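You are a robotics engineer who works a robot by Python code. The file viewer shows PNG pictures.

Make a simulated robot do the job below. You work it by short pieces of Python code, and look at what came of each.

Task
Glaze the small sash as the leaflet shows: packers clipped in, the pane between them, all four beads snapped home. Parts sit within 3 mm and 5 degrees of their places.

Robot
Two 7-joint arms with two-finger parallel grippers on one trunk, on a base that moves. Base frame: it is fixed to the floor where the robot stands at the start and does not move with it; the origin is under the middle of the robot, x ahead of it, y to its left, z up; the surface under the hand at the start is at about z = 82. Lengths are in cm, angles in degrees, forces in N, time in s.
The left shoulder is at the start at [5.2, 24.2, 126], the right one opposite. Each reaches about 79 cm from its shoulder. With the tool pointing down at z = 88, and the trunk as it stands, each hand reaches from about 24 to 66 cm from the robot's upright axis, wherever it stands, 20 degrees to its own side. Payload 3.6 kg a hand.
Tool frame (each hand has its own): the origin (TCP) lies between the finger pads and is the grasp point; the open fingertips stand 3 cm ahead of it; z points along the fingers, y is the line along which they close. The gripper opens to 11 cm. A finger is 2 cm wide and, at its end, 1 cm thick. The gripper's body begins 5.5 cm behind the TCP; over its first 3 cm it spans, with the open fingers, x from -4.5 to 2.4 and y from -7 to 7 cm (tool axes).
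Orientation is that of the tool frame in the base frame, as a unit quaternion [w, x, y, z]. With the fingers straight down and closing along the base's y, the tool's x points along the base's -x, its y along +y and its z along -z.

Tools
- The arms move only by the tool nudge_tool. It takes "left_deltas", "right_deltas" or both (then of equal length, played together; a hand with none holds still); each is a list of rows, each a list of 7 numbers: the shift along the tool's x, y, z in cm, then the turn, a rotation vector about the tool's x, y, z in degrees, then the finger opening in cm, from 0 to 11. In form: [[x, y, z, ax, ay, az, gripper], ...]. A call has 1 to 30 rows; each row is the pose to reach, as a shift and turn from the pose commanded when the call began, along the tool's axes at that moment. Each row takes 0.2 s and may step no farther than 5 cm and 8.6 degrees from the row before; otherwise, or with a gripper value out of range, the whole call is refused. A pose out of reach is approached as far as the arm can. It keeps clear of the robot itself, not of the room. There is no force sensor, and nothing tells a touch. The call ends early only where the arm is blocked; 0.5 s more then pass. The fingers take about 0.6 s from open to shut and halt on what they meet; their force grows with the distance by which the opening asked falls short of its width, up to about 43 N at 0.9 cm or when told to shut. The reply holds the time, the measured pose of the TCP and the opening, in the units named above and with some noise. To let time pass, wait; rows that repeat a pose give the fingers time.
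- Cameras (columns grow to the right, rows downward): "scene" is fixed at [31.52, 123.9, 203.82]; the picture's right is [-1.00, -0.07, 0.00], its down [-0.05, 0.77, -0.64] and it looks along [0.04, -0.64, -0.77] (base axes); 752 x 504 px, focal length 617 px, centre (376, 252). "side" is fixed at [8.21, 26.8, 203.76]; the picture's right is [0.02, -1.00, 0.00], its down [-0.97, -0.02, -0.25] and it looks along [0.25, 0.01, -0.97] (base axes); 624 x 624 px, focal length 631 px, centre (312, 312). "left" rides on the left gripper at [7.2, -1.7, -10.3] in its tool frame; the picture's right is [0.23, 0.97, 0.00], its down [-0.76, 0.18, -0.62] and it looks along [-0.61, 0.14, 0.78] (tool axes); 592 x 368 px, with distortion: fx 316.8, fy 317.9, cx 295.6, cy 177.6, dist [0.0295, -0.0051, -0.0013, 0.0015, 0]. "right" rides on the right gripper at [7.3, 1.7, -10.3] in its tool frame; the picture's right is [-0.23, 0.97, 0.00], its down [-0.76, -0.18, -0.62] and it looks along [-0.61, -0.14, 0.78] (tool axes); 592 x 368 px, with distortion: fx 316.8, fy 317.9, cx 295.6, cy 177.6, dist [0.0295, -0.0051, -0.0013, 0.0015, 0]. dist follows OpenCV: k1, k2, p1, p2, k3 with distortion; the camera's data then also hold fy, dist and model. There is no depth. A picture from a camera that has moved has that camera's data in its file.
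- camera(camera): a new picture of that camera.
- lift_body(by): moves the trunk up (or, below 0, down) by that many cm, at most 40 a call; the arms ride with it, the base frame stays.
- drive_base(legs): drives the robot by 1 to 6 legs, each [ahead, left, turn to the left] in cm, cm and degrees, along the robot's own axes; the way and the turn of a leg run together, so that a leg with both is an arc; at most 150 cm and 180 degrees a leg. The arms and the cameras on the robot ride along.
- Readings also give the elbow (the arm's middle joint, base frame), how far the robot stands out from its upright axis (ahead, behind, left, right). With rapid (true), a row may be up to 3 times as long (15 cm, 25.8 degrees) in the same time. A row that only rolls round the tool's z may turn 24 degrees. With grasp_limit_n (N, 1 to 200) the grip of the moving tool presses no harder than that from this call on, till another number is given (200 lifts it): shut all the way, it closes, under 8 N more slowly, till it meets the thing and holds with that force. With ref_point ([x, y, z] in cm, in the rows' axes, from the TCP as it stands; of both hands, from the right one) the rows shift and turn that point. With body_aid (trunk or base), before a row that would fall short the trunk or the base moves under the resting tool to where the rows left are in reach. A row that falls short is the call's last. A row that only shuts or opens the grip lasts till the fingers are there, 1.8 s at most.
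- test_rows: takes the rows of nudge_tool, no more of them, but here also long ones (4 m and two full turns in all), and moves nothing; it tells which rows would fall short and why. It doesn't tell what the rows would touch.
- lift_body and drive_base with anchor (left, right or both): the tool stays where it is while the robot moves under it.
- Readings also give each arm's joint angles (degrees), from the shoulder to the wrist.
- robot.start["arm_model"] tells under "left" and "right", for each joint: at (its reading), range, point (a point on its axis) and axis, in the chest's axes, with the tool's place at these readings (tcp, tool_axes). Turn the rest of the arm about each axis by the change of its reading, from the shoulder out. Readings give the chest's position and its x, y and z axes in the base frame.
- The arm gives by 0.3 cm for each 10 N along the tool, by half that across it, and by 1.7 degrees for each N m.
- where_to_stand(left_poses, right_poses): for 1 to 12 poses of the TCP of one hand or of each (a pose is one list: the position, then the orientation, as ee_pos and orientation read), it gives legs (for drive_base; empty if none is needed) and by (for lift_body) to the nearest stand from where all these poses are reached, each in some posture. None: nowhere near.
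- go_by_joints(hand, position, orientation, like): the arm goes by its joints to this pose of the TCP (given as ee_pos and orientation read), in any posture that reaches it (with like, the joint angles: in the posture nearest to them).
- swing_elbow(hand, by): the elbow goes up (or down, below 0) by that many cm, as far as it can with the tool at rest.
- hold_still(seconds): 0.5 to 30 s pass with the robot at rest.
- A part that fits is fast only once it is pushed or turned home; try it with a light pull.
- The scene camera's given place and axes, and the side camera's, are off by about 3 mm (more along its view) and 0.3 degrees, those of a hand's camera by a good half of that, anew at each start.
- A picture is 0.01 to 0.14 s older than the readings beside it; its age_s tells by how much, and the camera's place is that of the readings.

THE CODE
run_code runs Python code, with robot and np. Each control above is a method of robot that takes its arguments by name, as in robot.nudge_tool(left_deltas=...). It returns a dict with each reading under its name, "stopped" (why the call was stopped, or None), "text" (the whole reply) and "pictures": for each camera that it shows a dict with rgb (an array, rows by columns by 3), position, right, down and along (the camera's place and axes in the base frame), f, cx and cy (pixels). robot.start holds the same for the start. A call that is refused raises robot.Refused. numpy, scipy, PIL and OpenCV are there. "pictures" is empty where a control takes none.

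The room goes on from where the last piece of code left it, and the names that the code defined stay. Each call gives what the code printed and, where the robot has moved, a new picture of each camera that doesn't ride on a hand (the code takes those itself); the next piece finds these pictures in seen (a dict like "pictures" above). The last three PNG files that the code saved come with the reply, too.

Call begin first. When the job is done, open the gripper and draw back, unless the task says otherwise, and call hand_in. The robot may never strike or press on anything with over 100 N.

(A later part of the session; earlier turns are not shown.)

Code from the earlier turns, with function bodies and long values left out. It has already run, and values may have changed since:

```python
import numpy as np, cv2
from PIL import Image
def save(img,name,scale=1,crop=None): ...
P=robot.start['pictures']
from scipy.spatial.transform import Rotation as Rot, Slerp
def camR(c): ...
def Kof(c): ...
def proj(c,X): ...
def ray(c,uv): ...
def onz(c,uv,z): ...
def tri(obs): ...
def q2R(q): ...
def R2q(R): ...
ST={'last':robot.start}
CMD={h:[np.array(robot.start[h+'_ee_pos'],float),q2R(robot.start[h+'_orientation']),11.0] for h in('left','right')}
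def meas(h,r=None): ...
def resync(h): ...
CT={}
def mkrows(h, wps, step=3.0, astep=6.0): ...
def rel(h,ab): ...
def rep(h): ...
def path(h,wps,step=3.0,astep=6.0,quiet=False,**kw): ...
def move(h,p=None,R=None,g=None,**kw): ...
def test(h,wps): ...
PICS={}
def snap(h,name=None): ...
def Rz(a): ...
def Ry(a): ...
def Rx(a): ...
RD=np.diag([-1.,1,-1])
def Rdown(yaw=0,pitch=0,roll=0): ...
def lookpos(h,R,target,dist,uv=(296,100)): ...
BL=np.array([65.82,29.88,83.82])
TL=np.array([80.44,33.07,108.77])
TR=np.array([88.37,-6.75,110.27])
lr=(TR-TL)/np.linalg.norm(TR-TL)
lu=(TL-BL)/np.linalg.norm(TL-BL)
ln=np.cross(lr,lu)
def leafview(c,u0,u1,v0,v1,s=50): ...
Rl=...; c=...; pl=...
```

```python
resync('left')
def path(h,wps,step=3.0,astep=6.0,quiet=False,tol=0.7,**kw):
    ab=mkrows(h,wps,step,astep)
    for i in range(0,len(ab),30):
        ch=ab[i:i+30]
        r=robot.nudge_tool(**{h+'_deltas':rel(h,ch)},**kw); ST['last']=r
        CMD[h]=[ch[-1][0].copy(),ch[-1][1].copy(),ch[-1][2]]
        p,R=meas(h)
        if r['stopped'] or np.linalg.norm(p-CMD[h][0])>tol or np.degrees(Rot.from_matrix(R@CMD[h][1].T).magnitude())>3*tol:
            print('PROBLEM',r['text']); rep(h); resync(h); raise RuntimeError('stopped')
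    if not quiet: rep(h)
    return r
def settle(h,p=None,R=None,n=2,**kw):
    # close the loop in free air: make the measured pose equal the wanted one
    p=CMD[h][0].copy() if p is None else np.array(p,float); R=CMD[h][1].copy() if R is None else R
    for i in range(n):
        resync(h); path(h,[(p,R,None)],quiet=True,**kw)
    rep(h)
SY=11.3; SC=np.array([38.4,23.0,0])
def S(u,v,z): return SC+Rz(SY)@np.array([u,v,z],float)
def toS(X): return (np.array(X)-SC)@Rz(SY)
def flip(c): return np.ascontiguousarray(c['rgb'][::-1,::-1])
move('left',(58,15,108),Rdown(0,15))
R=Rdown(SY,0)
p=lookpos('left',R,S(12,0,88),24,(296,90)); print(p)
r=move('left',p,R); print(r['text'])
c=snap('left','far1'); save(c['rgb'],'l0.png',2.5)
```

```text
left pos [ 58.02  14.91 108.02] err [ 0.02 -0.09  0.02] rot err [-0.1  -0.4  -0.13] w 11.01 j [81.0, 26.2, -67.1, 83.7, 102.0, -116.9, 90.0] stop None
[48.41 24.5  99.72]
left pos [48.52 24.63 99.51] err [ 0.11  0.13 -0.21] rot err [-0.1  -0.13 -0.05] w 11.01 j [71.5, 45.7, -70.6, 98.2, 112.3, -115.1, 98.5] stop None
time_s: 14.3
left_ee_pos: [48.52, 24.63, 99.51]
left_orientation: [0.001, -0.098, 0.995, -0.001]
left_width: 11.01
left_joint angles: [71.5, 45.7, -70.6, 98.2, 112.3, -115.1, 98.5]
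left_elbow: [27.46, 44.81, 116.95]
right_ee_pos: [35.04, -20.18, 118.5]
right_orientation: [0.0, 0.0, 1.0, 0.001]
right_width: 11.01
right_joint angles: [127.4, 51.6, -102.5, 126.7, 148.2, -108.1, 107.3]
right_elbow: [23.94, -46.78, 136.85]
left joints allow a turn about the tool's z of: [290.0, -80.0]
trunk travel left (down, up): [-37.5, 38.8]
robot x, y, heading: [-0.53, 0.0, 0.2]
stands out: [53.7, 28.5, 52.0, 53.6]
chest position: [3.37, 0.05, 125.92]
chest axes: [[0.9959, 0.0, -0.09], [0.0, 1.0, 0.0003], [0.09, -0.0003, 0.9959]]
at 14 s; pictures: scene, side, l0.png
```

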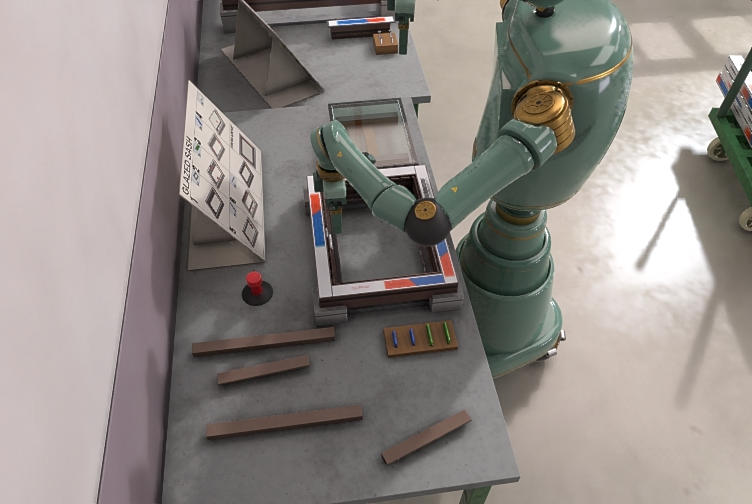

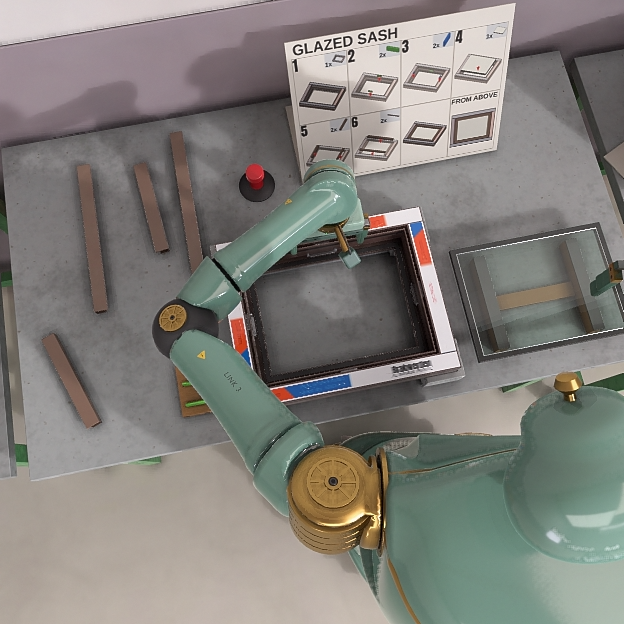

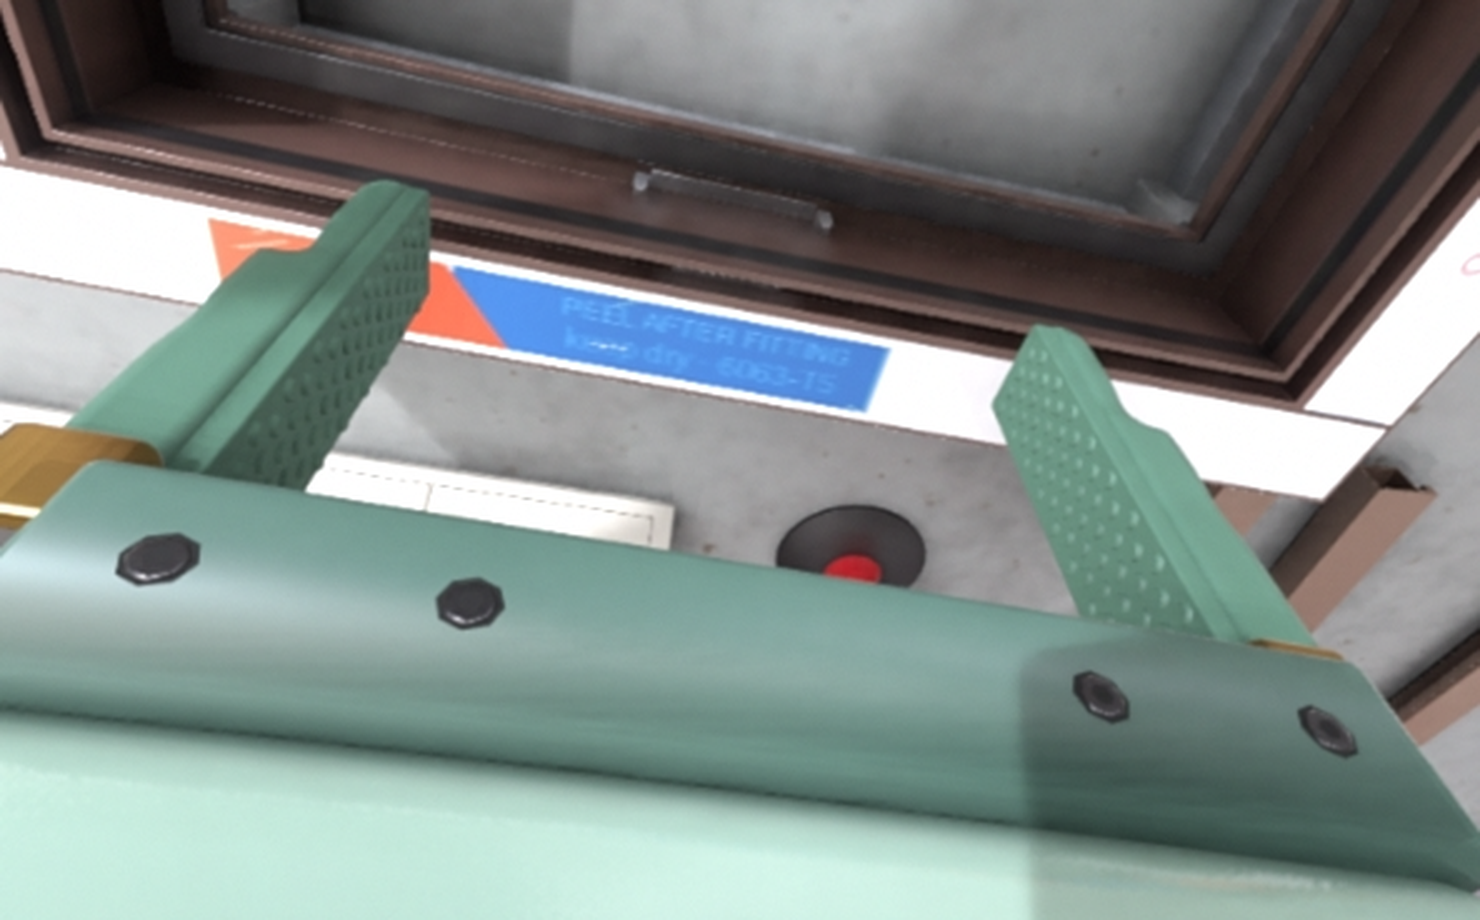

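```python
def gam(a,g=0.6): return (255*(a/255.)**g).astype(np.uint8)
def crop(c,X,w=80,h=50,s=7,g=0.6,name=None):
    u,v=proj(c,X)[0]; x0=int(round(u-w)); y0=int(round(v-h))
    M=np.array([[s,0,-x0*s+(s-1)/2],[0,s,-y0*s+(s-1)/2]],float)
    im=cv2.warpAffine(gam(c['rgb'],g),M,(2*w*s,2*h*s),flags=cv2.INTER_CUBIC)
    # ticks in source px
    for x in range((x0//10+1)*10,x0+2*w,10):
        xx=int((x-x0)*s+(s-1)/2); cv2.line(im,(xx,0),(xx,8),(255,255,0),1); cv2.putText(im,str(x),(xx-12,20),0,0.4,(255,255,0),1)
    for y in range((y0//10+1)*10,y0+2*h,10):
        yy=int((y-y0)*s+(s-1)/2); cv2.line(im,(0,yy),(8,yy),(255,255,0),1); cv2.putText(im,str(y),(10,yy+4),0,0.4,(255,255,0),1)
    if name: Image.fromarray(im).save(name)
    return im,(x0,y0,s)
move('left',S(5,0,97),Rdown(SY,0))
move('left',S(6,0,90),Rdown(SY,0))
c=snap('left','far2'); crop(c,S(12,0,88),90,60,7,name='l0.png')
move('left',S(6,0,96),Rdown(SY,0))
move('left',S(12.5,1.5,96.5),Rdown(SY,-15))
c=snap('left','far3'); crop(c,S(12,0,88),90,60,7,name='l1.png')
move('left',S(4,0,96.5),Rdown(SY,15))
move('left',S(5,0,92),Rdown(SY,30))
c=snap('left','far4'); crop(c,S(12,0,88),90,60,7,name='l2.png')
```

```text
left pos [43.3  24.03 96.85] err [-0.    0.05 -0.15] rot err [-0.11 -0.01 -0.05] w 11.01 j [66.7, 50.6, -72.5, 109.9, 107.8, -111.1, 103.8] stop None
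left pos [44.47 24.08 89.8 ] err [ 0.19 -0.1  -0.2 ] rot err [-0.02  0.23 -0.16] w 11.01 j [57.2, 46.2, -70.6, 100.7, 96.1, -103.7, 94.8] stop None
left pos [44.63 23.93 96.09] err [ 0.35 -0.25  0.09] rot err [-0.    0.    0.06] w 11.01 j [65.0, 48.4, -70.8, 105.6, 106.3, -111.3, 101.2] stop None
left pos [50.45 27.1  96.62] err [0.09 0.18 0.12] rot err [-0.14 -0.01 -0.06] w 11.01 j [72.4, 38.6, -72.1, 74.2, 125.6, -122.8, 87.5] stop None
left pos [42.43 23.8  96.6 ] err [0.11 0.02 0.1 ] rot err [-0.12  0.21  0.03] w 11.01 j [61.5, 53.9, -72.3, 122.1, 87.8, -106.6, 110.2] stop None
left pos [43.35 24.   91.99] err [ 0.05  0.02 -0.01] rot err [-0.14  0.29  0.19] w 11.01 j [51.2, 53.6, -74.9, 123.3, 57.4, -97.1, 111.7] stop None
at 21 s; pictures: scene, side, l0.png, l1.png, l2.png
```

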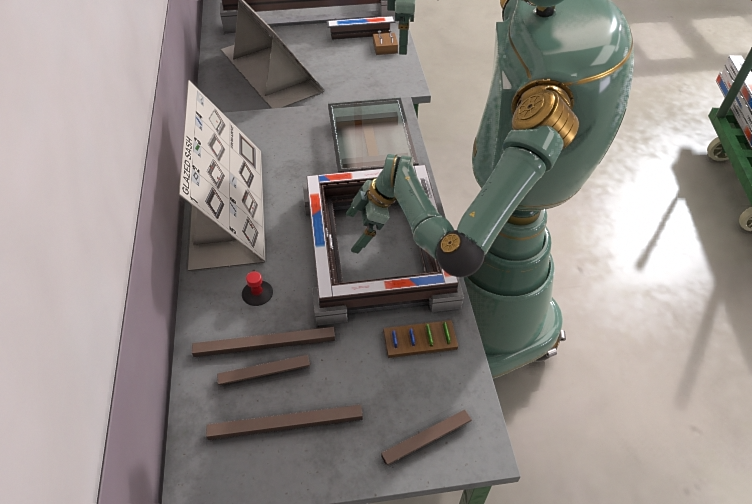

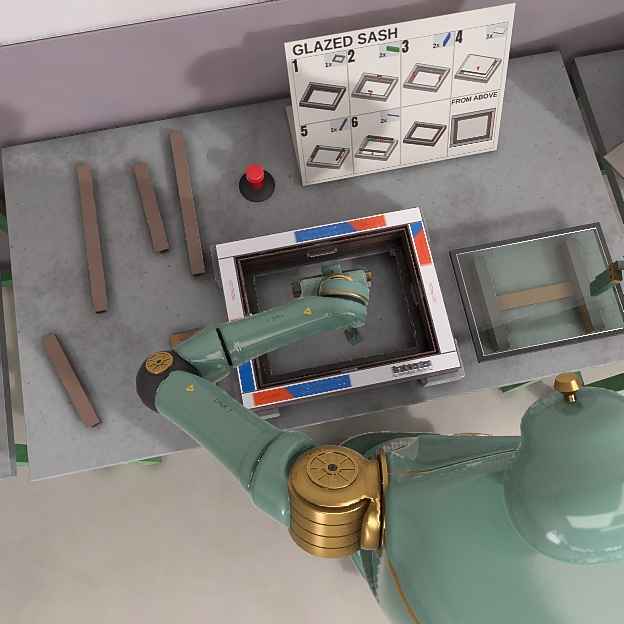

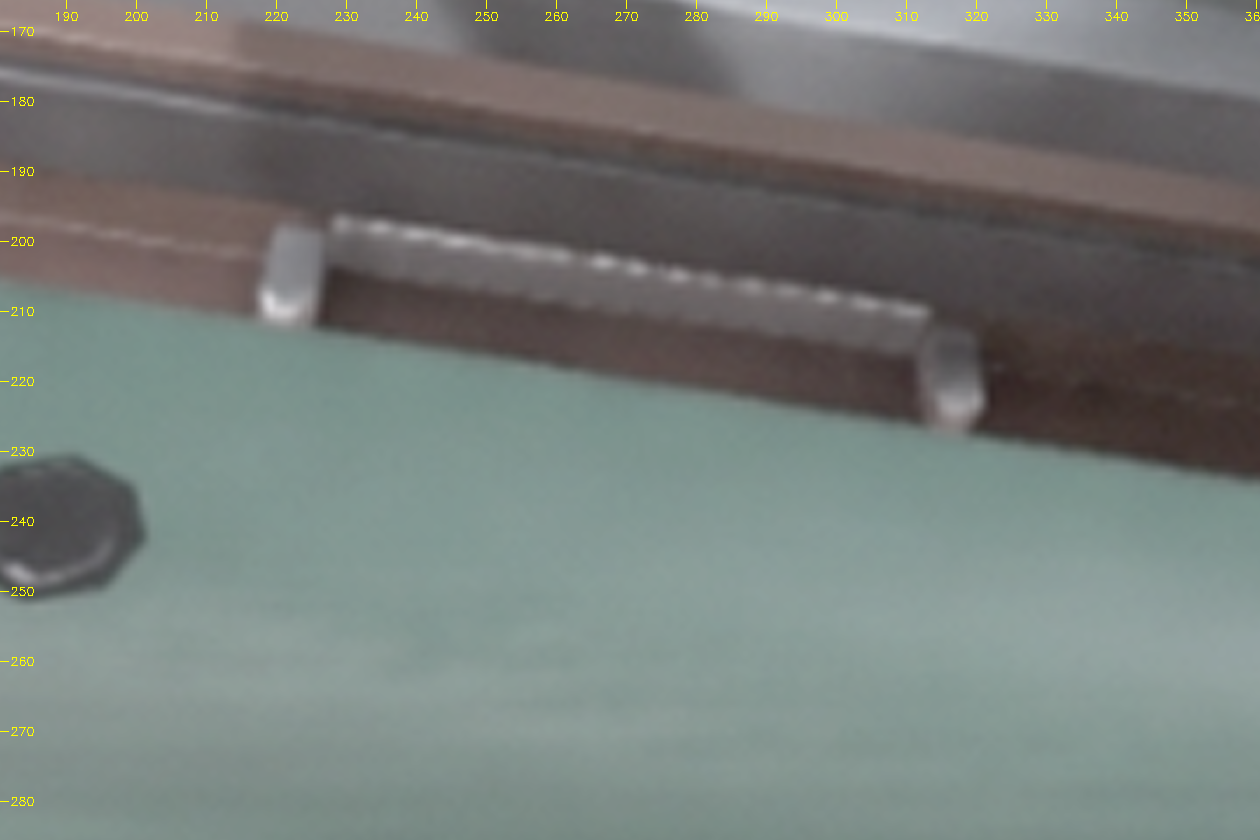

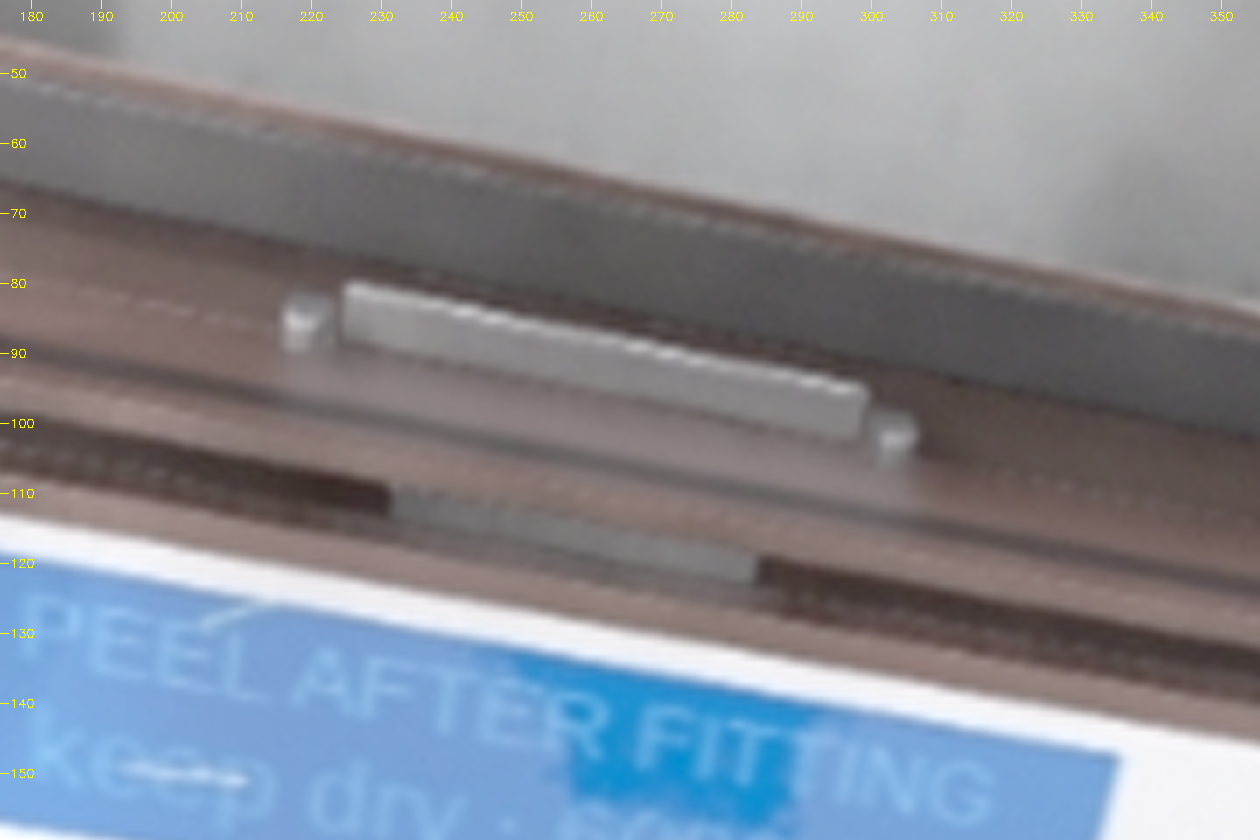

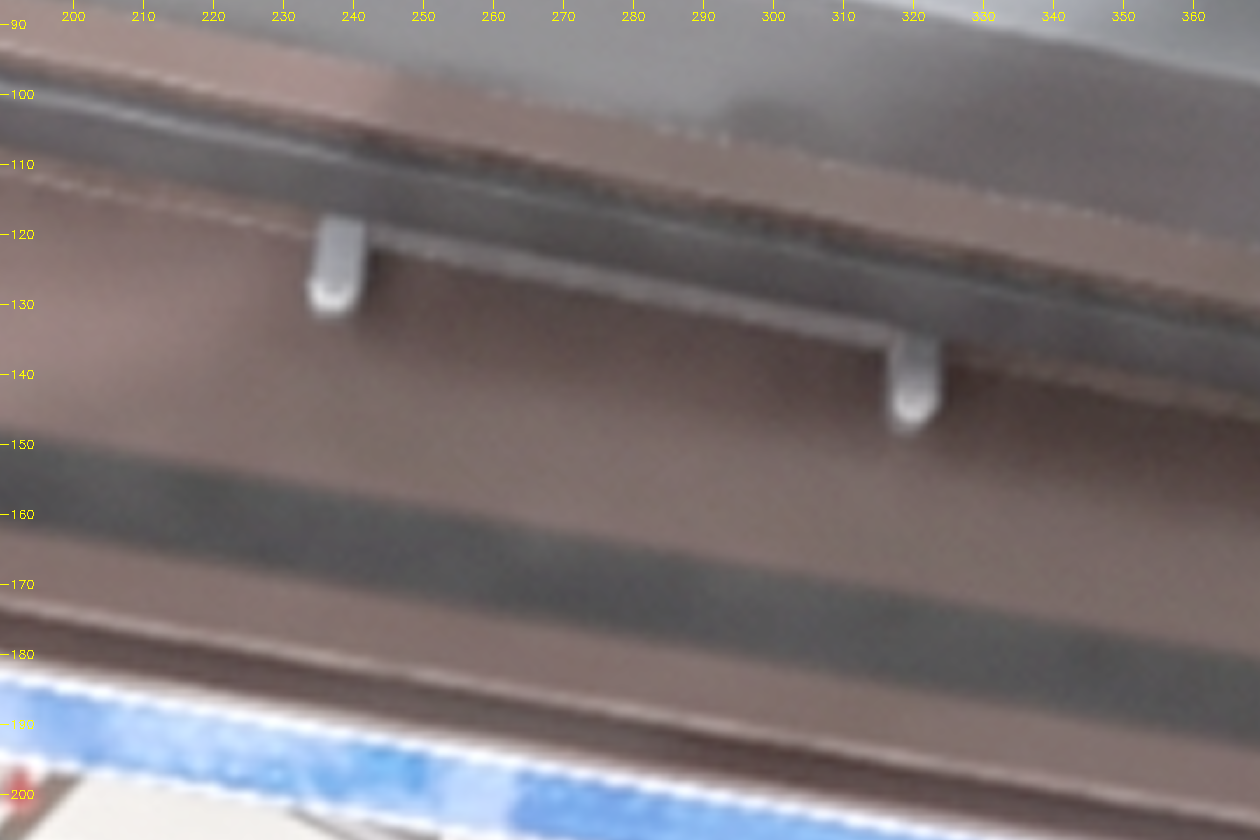

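```python
move('left',S(3,0,98),Rdown(SY,10))
def SK(k,a,b,z):  # side k frame: a outward toward side k, b to the left when facing it
    w=Rz(-90*k)@np.array([a,b,0.]); return S(w[0],w[1],z)
HALF=[12,15.5,12,15.5]
for k in (0,1,2,3):
    yaw=SY-90*k; a=HALF[k]
    wps=[(SK(k,a-6,0,99),Rdown(yaw,0),None),(SK(k,a+0.5,1.5,97),Rdown(yaw,-15),None),(SK(k,a-7,0,97.5),Rdown(yaw,20),None)]
    if k>0:
        move('left',S(0,0,100),Rdown(yaw+45,0),quiet=True)
    t=test('left',wps)
    if 'every row' not in t['text']: break
    for i,(p,R,g) in enumerate(wps):
        move('left',p,R); snap('left','s%d_%d'%(k,i))
    move('left',S(0,0,100),Rdown(yaw,0),quiet=True)
print(list(PICS))
```

```text
left pos [41.39 23.5  98.  ] err [ 0.05 -0.09  0.  ] rot err [-0.15 -0.16 -0.14] w 11.01 j [63.9, 53.8, -71.4, 122.1, 97.0, -110.5, 111.5] stop None
every row is in reach
left pos [44.3  24.2  98.93] err [ 0.02  0.02 -0.07] rot err [-0.1  -0.13  0.06] w 11.01 j [68.9, 49.9, -71.2, 108.4, 111.5, -114.3, 104.3] stop None
left pos [50.21 27.06 96.88] err [-0.15  0.14 -0.12] rot err [-0.25 -0.02 -0.04] w 11.01 j [72.6, 39.1, -72.4, 75.3, 125.9, -122.8, 88.2] stop None
left pos [43.38 23.89 97.24] err [ 0.08 -0.09 -0.26] rot err [-0.16 -0.04  0.21] w 11.01 j [59.7, 54.2, -70.2, 123.8, 82.4, -106.8, 110.8] stop None
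every row is in reach
left pos [40.38 13.61 98.6 ] err [ 0.12 -0.07 -0.4 ] rot err [-0.02  0.16  0.06] w 11.01 j [63.4, 34.8, -68.0, 114.2, 113.3, -128.2, 39.0] stop None
left pos [43.13  7.6  96.78] err [ 0.12 -0.   -0.22] rot err [-0.04 -0.11  0.07] w 11.01 j [73.2, 15.9, -81.9, 93.0, 120.2, -137.7, 48.5] stop None
left pos [40.32 14.57 97.4 ] err [ 0.25 -0.09 -0.1 ] rot err [ 0.12 -0.04  0.08] w 11.01 j [43.9, 42.0, -48.5, 119.1, 100.1, -108.0, 15.2] stop None
left hand would fall short: row 2, 3 (row 2: joint 4 at its end (1 is at the shoulder); short by 3.5 cm and 8.0 degrees; another posture of the arm reaches the last pose; with body_aid the robot looks for a place from which the rows are in reach)
['leaf1', 'leaf2', 'leaf3', 'leaf4', 'far1', 'far2', 'far3', 'far4', 's0_0', 's0_1', 's0_2', 's1_0', 's1_1', 's1_2']
at 38 s; pictures: scene, side
```

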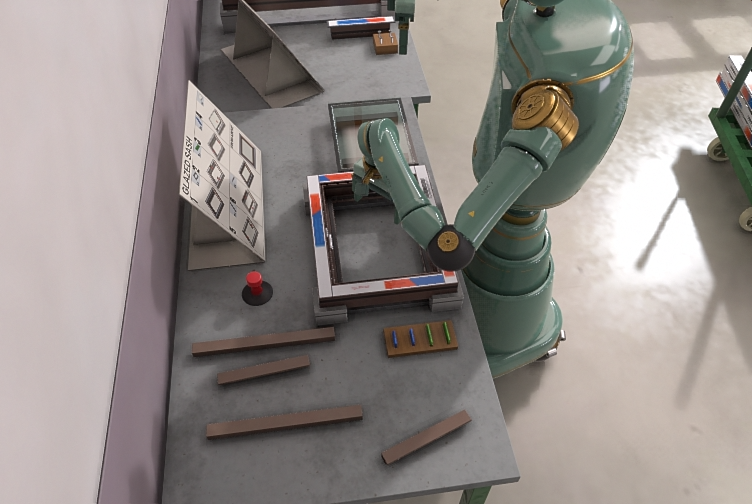

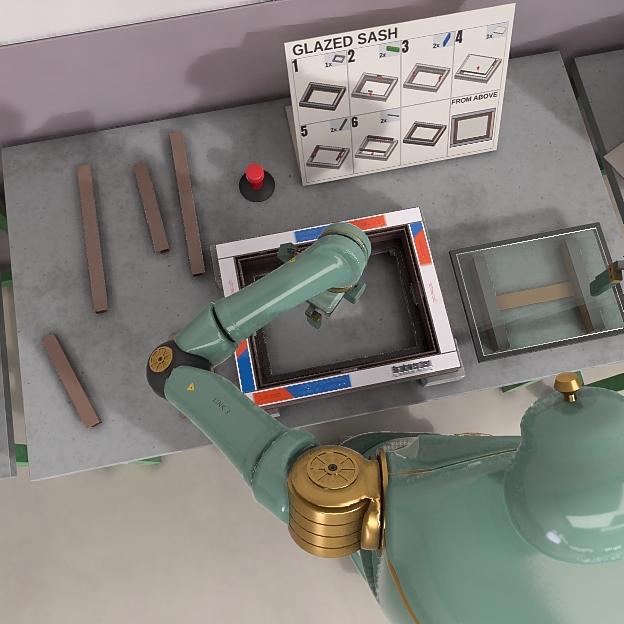

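```python
def lift(by,**kw):
    r=robot.lift_body(by=by,**kw); ST['last']=r; resync('left'); resync('right'); print(r['text']); return r
lift(8)
move('left',S(0,0,102),Rdown(SY-180,0))
for k in (2,3):
    yaw=SY-90*k; a=HALF[k]
    wps=[(SK(k,a-6,0,99),Rdown(yaw,0),None),(SK(k,a+0.5,1.5,97),Rdown(yaw,-15),None),(SK(k,a-7,0,97.5),Rdown(yaw,20),None)]
    if k>2:
        move('left',S(0,0,100),Rdown(yaw+45,0),quiet=True)
    t=test('left',wps)
    if 'every row' not in t['text']: break
    for i,(p,R,g) in enumerate(wps):
        move('left',p,R); snap('left','s%d_%d'%(k,i))
    move('left',S(0,0,100),Rdown(yaw,0),quiet=True)
print(list(PICS))
```

```text
time_s: 39.2
left_ee_pos: [38.5, 22.98, 107.71]
left_orientation: [0.002, 0.882, 0.472, 0.0]
left_width: 11.01
left_joint angles: [68.9, 53.5, -75.6, 119.2, 112.4, -112.7, -23.3]
left_elbow: [23.12, 47.44, 126.21]
right_ee_pos: [35.05, -20.0, 126.47]
right_orientation: [0.0, 0.0, 1.0, 0.001]
right_width: 11.01
right_joint angles: [129.9, 49.1, -109.9, 123.4, 146.9, -102.7, 101.0]
right_elbow: [22.07, -46.01, 146.98]
trunk travel left (down, up): [-45.5, 30.8]
robot x, y, heading: [-0.53, 0.0, 0.2]
stands out: [44.9, 28.5, 54.4, 52.9]
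chest position: [1.81, -0.07, 134.13]
chest axes: [[0.999, 0.0, -0.0457], [0.0, 1.0, 0.0], [0.0457, 0.0, 0.999]]
left pos [ 38.17  23.02 102.41] err [-0.23  0.02  0.41] rot err [-0.02  0.23 -0.16] w 11.01 j [58.1, 51.6, -72.1, 115.6, 102.5, -109.6, -72.8] stop None
every row is in reach
left pos [32.46 21.67 99.11] err [-0.06 -0.15  0.11] rot err [-0.01  0.11  0.06] w 11.01 j [51.4, 53.4, -75.5, 124.8, 93.3, -106.2, -66.1] stop None
left pos [26.2  18.95 97.13] err [-0.24 -0.13  0.13] rot err [-0.11 -0.03  0.15] w 11.01 j [41.2, 50.9, -84.6, 139.3, 65.3, -113.7, -45.3] stop None
left pos [33.14 22.1  97.63] err [-0.36  0.08  0.13] rot err [-0.25  0.11 -0.07] w 11.01 j [55.1, 48.9, -76.8, 106.9, 116.1, -109.0, -77.9] stop None
left hand would fall short: row 2, 3 (row 2: joint 6, 7 at its end (1 is at the shoulder); short by 6.0 cm and 13.0 degrees; another posture of the arm reaches the last pose; with body_aid the robot looks for a place from which the rows are in reach)
['leaf1', 'leaf2', 'leaf3', 'leaf4', 'far1', 'far2', 'far3', 'far4', 's0_0', 's0_1', 's0_2', 's1_0', 's1_1', 's1_2', 's2_0', 's2_1', 's2_2']
at 48 s; pictures: scene, side
```

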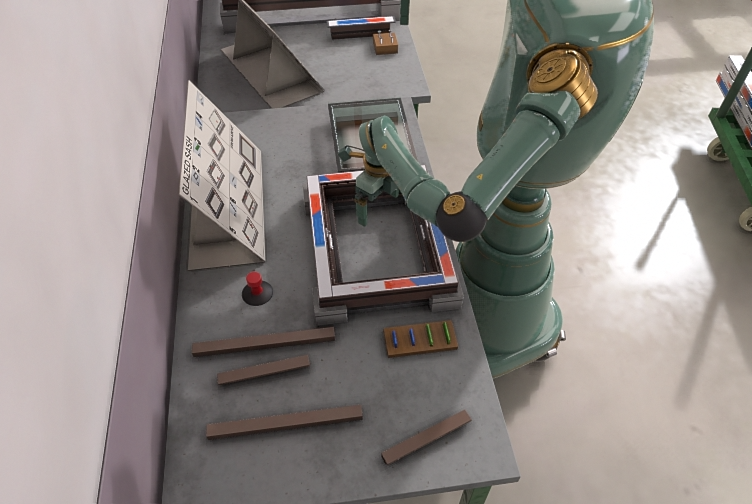

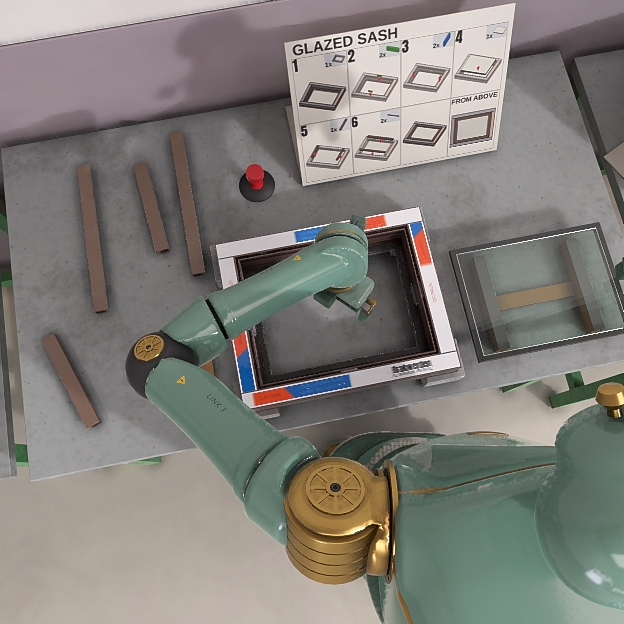

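```python
k=3; yaw=SY-270; a=HALF[k]
wps=[(SK(k,a-6,0,99),Rdown(yaw,0),None),(SK(k,a-1,1.5,97),Rdown(yaw,0),None)]
t=test('left',wps)
if 'every row' in t['text']:
    for i,(p,R,g) in enumerate(wps):
        move('left',p,R); snap('left','s%d_%d'%(k,i))
def sheet(names,fn,cols=2,s=1.3,g=0.7):
    ims=[cv2.resize(gam(PICS[n]['rgb'][:290],g),None,fx=s,fy=s,interpolation=cv2.INTER_CUBIC) for n in names]
    for im,n in zip(ims,names): cv2.putText(im,n,(5,im.shape[0]-8),0,0.7,(255,255,0),2)
    while len(ims)%cols: ims.append(np.zeros_like(ims[0]))
    Image.fromarray(np.vstack([np.hstack(ims[i:i+cols]) for i in range(0,len(ims),cols)])).save(fn)
sheet(['s0_0','s0_1','s0_2','s1_0','s1_1','s1_2'],'l0.png')
sheet([n for n in PICS if n[:2] in('s2','s3')],'l1.png')
```

```text
left hand would fall short: row 2 (row 2: joint 6, 7 at its end (1 is at the shoulder); short by 3.8 cm and 0.0 degrees; another posture of the arm reaches the last pose; with body_aid the robot looks for a place from which the rows are in reach)
at 48 s; pictures: scene, side, l0.png, l1.png
```

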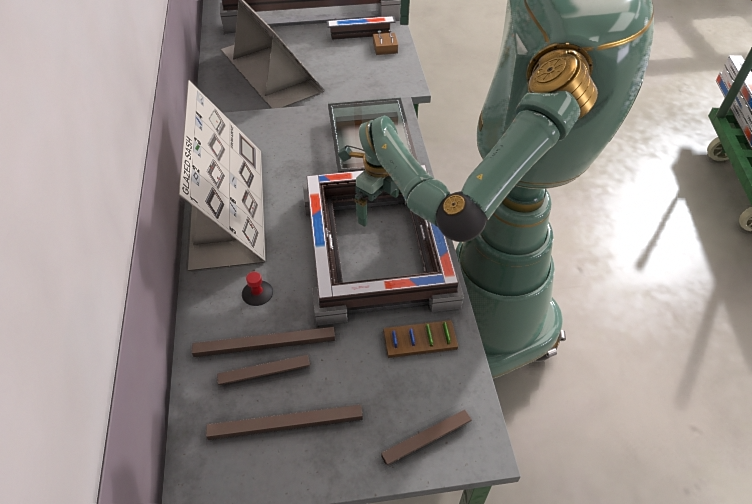

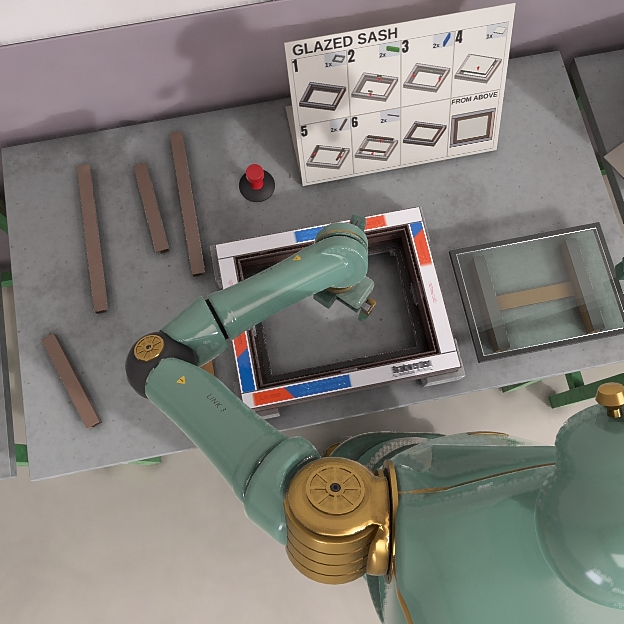

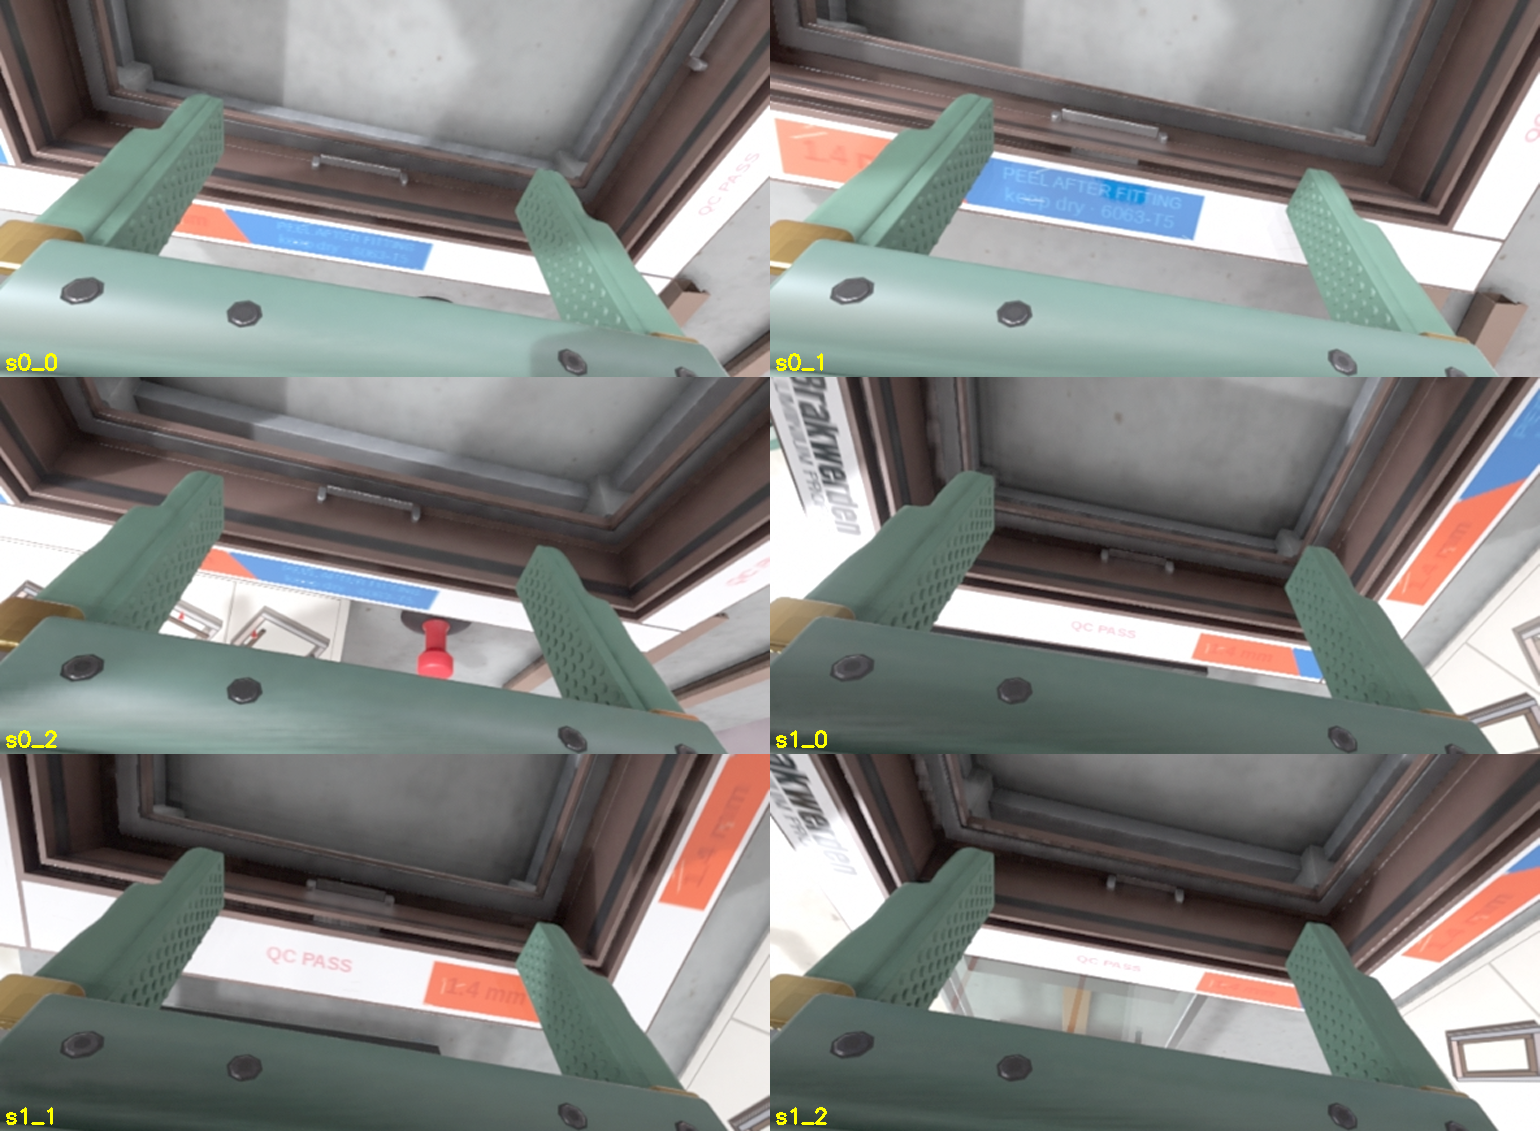

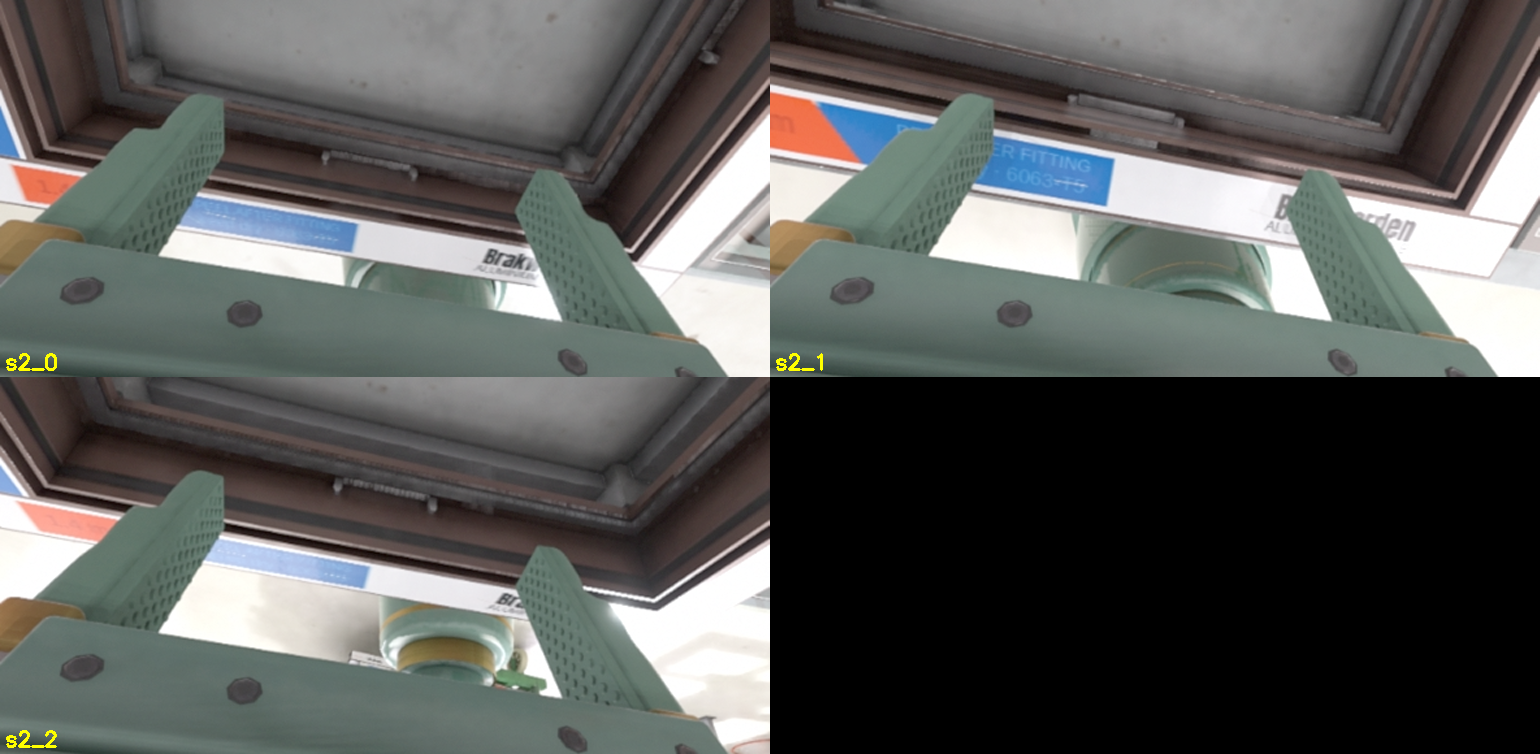

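```python
views=[(S(-2,3,104),-235,0),(S(-3,6,106),-235,5),(S(-3,8,106),-205,0),(S(0,-4,110),-150,0),(S(0,-6,106),-115,0),(S(4,-6,106),-45,0),(S(3,-3,112),-10,0),(S(3,4,106),35,0),(S(3,6,106),60,0)]
for i,(p,yaw,pit) in enumerate(views):
    R=Rdown(yaw,pit)
    t=test('left',[(p,R,None)])
    if 'every row' not in t['text']: continue
    move('left',p,R); snap('left','c%d'%i)
sheet([n for n in PICS if n[0]=='c'],'l0.png',cols=3,s=0.9)
```

```text
every row is in reach
left pos [ 35.64  25.63 104.09] err [-0.21  0.08  0.09] rot err [-0.1   0.05 -0.28] w 11.01 j [56.6, 59.1, -69.7, 123.2, 104.6, -109.8, -139.1] stop None
every row is in reach
left pos [ 34.17  28.32 106.45] err [-0.11  0.02  0.45] rot err [-0.11  0.1  -0.17] w 11.01 j [61.0, 62.9, -71.2, 125.3, 112.6, -116.6, -136.1] stop None
every row is in reach
left pos [ 33.92  30.39 106.24] err [0.03 0.13 0.24] rot err [0.14 0.09 0.29] w 11.01 j [58.6, 69.5, -69.6, 127.1, 107.6, -106.2, -115.3] stop None
every row is in reach
left pos [ 39.14  18.76 110.15] err [-0.04 -0.32  0.15] rot err [0.41 0.23 0.27] w 11.01 j [77.1, 46.3, -80.6, 117.3, 117.7, -114.6, -42.1] stop None
every row is in reach
left pos [ 39.37  17.16 106.04] err [-0.21  0.04  0.04] rot err [ 0.29  0.18 -0.07] w 11.01 j [73.9, 42.8, -84.5, 113.9, 109.4, -108.3, -9.7] stop None
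every row is in reach
left pos [ 43.35  17.77 106.1 ] err [-0.15 -0.13  0.1 ] rot err [0.19 0.17 0.08] w 11.01 j [80.5, 41.0, -90.8, 105.0, 110.4, -101.5, 51.2] stop None
every row is in reach
left pos [ 41.95  20.72 112.01] err [0.02 0.07 0.01] rot err [-0.09  0.24  0.02] w 11.01 j [91.5, 47.6, -94.5, 111.7, 119.8, -103.1, 86.4] stop None
every row is in reach
left pos [ 40.5   27.59 106.07] err [-0.06  0.08  0.07] rot err [-0.03  0.11  0.17] w 11.01 j [86.8, 58.4, -100.0, 113.1, 109.0, -92.7, 118.7] stop None
every row is in reach
left pos [ 39.95  29.64 106.1 ] err [-0.22  0.17  0.1 ] rot err [-0.17  0.3  -0.1 ] w 11.01 j [88.0, 61.5, -101.5, 113.3, 109.1, -91.5, 140.0] stop None
at 63 s; pictures: scene, side, l0.png
```

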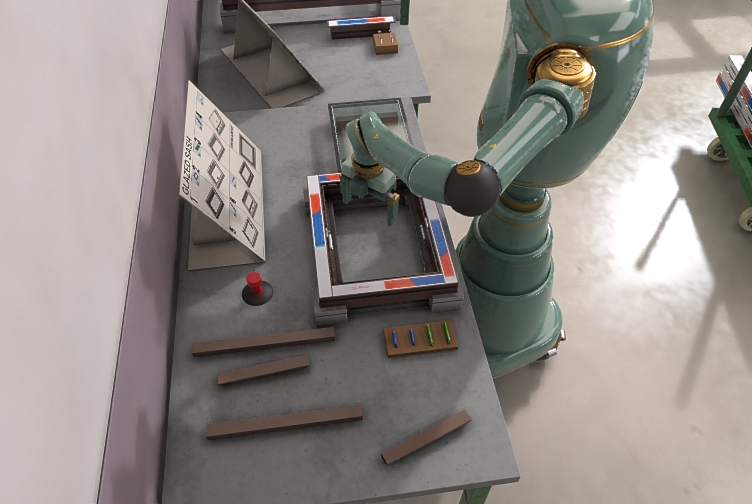

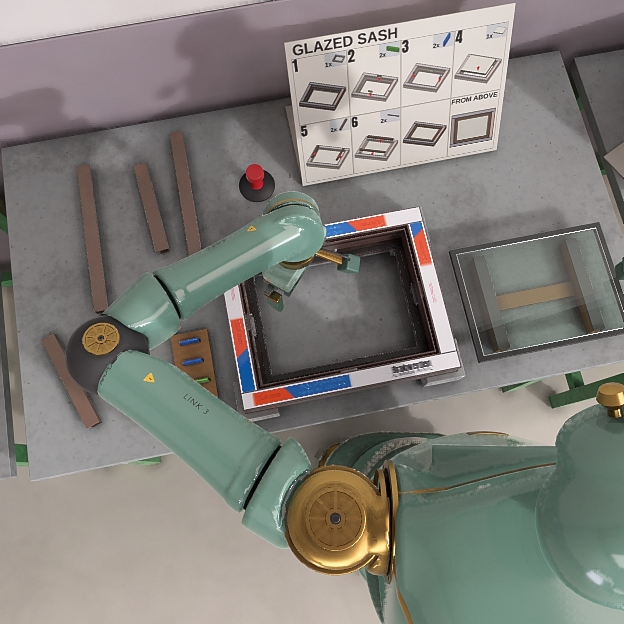

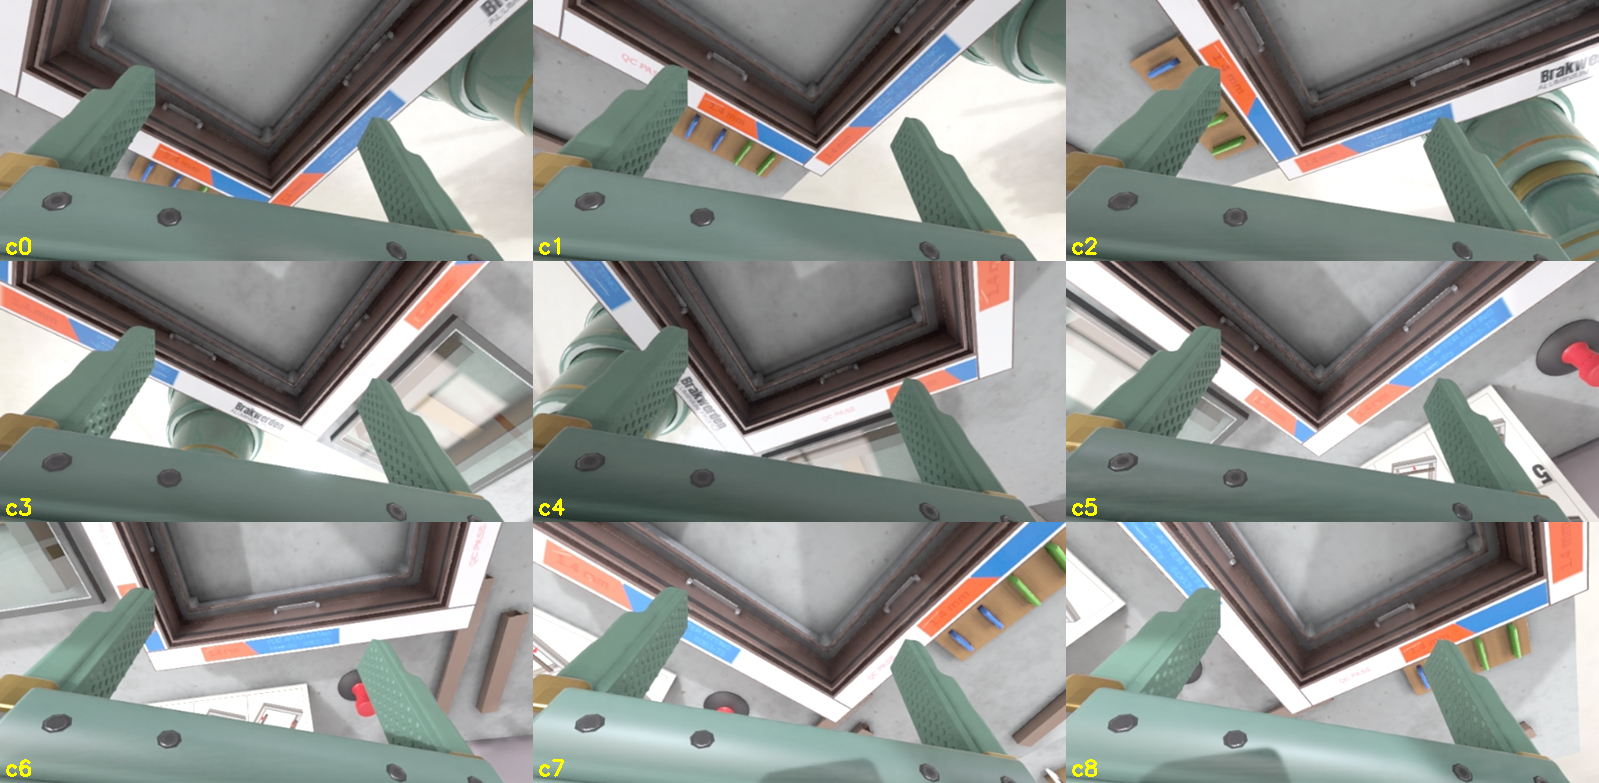

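```python
GM=np.ones((368,592),np.uint8)
for poly in ([(0,162),(28,162),(62,128),(98,96),(120,95),(145,68),(165,68),(177,76),(177,120),(128,195),(432,243),(392,162),(410,124),(434,128),(455,160),(475,168),(505,215),(525,250),(545,255),(592,310),(592,368),(0,368)],):
    cv2.fillPoly(GM,[np.array(poly,np.int32)],0)
GM=cv2.erode(GM,np.ones((7,7),np.uint8))
def ortho(c,z,u0=-19,u1=19,v0=-23,v1=23,s=28,mask=None):
    vv,uu=np.meshgrid(np.arange(v1,v0,-1/s),np.arange(u1,u0,-1/s))
    X=SC+np.stack([uu,vv,np.full_like(uu,z)],-1)@Rz(SY).T
    Xf=X.reshape(-1,3)
    m=proj(c,Xf).reshape(*uu.shape,2).astype(np.float32)
    Y=(Xf-c['position'])@camR(c).T
    bad=((Y[:,2]<1)|(np.hypot(Y[:,0],Y[:,1])>1.4*Y[:,2])).reshape(uu.shape); m[bad]=-100
    im=cv2.remap(c['rgb'],m[...,0],m[...,1],cv2.INTER_CUBIC)
    mk=cv2.remap(np.ones(c['rgb'].shape[:2],np.uint8) if mask is None else mask,m[...,0],m[...,1],cv2.INTER_NEAREST)
    return im,mk
CAL=[n for n in PICS if n[0] in 'csf']
best=[]
for z in (91,91.5,92,92.5):
    acc=0;acc2=0;W=0
    for n in CAL:
        im,mk=ortho(PICS[n],z,mask=GM,s=10); f=im.astype(float)
        acc=acc+f*mk[...,None]; acc2=acc2+f*f*mk[...,None]; W=W+mk.astype(float)
    mean=acc/np.maximum(W,1)[...,None]; var=(acc2/np.maximum(W,1)[...,None]-mean**2).sum(-1)
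    print(z,var[(W>2)&(mean.max(-1)>170)].mean())
acc=0;W=0
for n in CAL:
    im,mk=ortho(PICS[n],91.7,mask=GM); acc=acc+im*mk[...,None].astype(float); W=W+mk.astype(float)
Image.fromarray((acc/np.maximum(W,1)[...,None]).astype(np.uint8)).save('l0.png')
```

```text
91 2051.011886399666
91.5 2825.8558301574053
92 3570.7912724022667
92.5 4289.851547092179
at 63 s; pictures: l0.png
```

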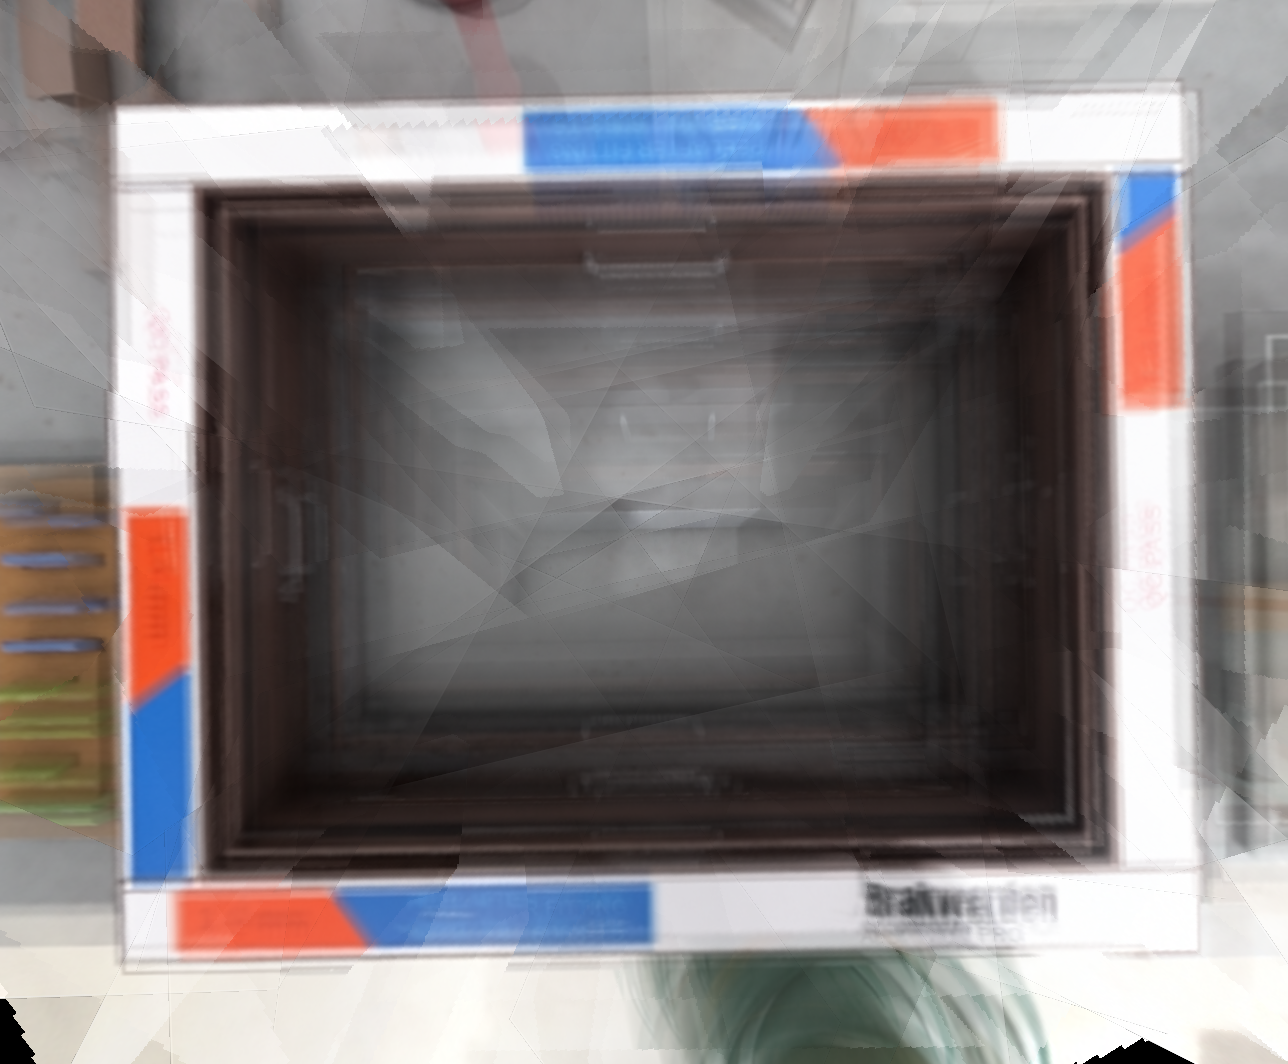

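```python
def mosaic(names,z,s=10,**kw):
    acc=0;acc2=0;W=0
    for n in names:
        im,mk=ortho(PICS[n],z,mask=GM,s=s,**kw); f=im.astype(float)
        acc=acc+f*mk[...,None]; acc2=acc2+f*f*mk[...,None]; W=W+mk.astype(float)
    mean=acc/np.maximum(W,1)[...,None]; var=(acc2/np.maximum(W,1)[...,None]-mean**2).sum(-1)
    return mean,var,W
res=[]
for z in np.arange(89.6,91.3,0.2):
    mean,var,W=mosaic(CAL,z); res.append((var[(W>2)&(mean.max(-1)>170)].mean(),z)); print(res[-1])
zb=min(res)[1]
Image.fromarray(mosaic(CAL,zb,28)[0].astype(np.uint8)).save('l0.png')
```

```text
(np.float64(4370.8374616393085), np.float64(89.6))
(np.float64(3946.2706809277315), np.float64(89.8))
(np.float64(3518.775108572794), np.float64(90.0))
(np.float64(3155.5070604083576), np.float64(90.2))
(np.float64(2780.7268465426027), np.float64(90.4))
(np.float64(2389.9816431372974), np.float64(90.60000000000001))
(np.float64(2068.1381532273267), np.float64(90.80000000000001))
(np.float64(2051.011886399666), np.float64(91.00000000000001))
(np.float64(2313.9861911785224), np.float64(91.20000000000002))
at 63 s; pictures: l0.png
```

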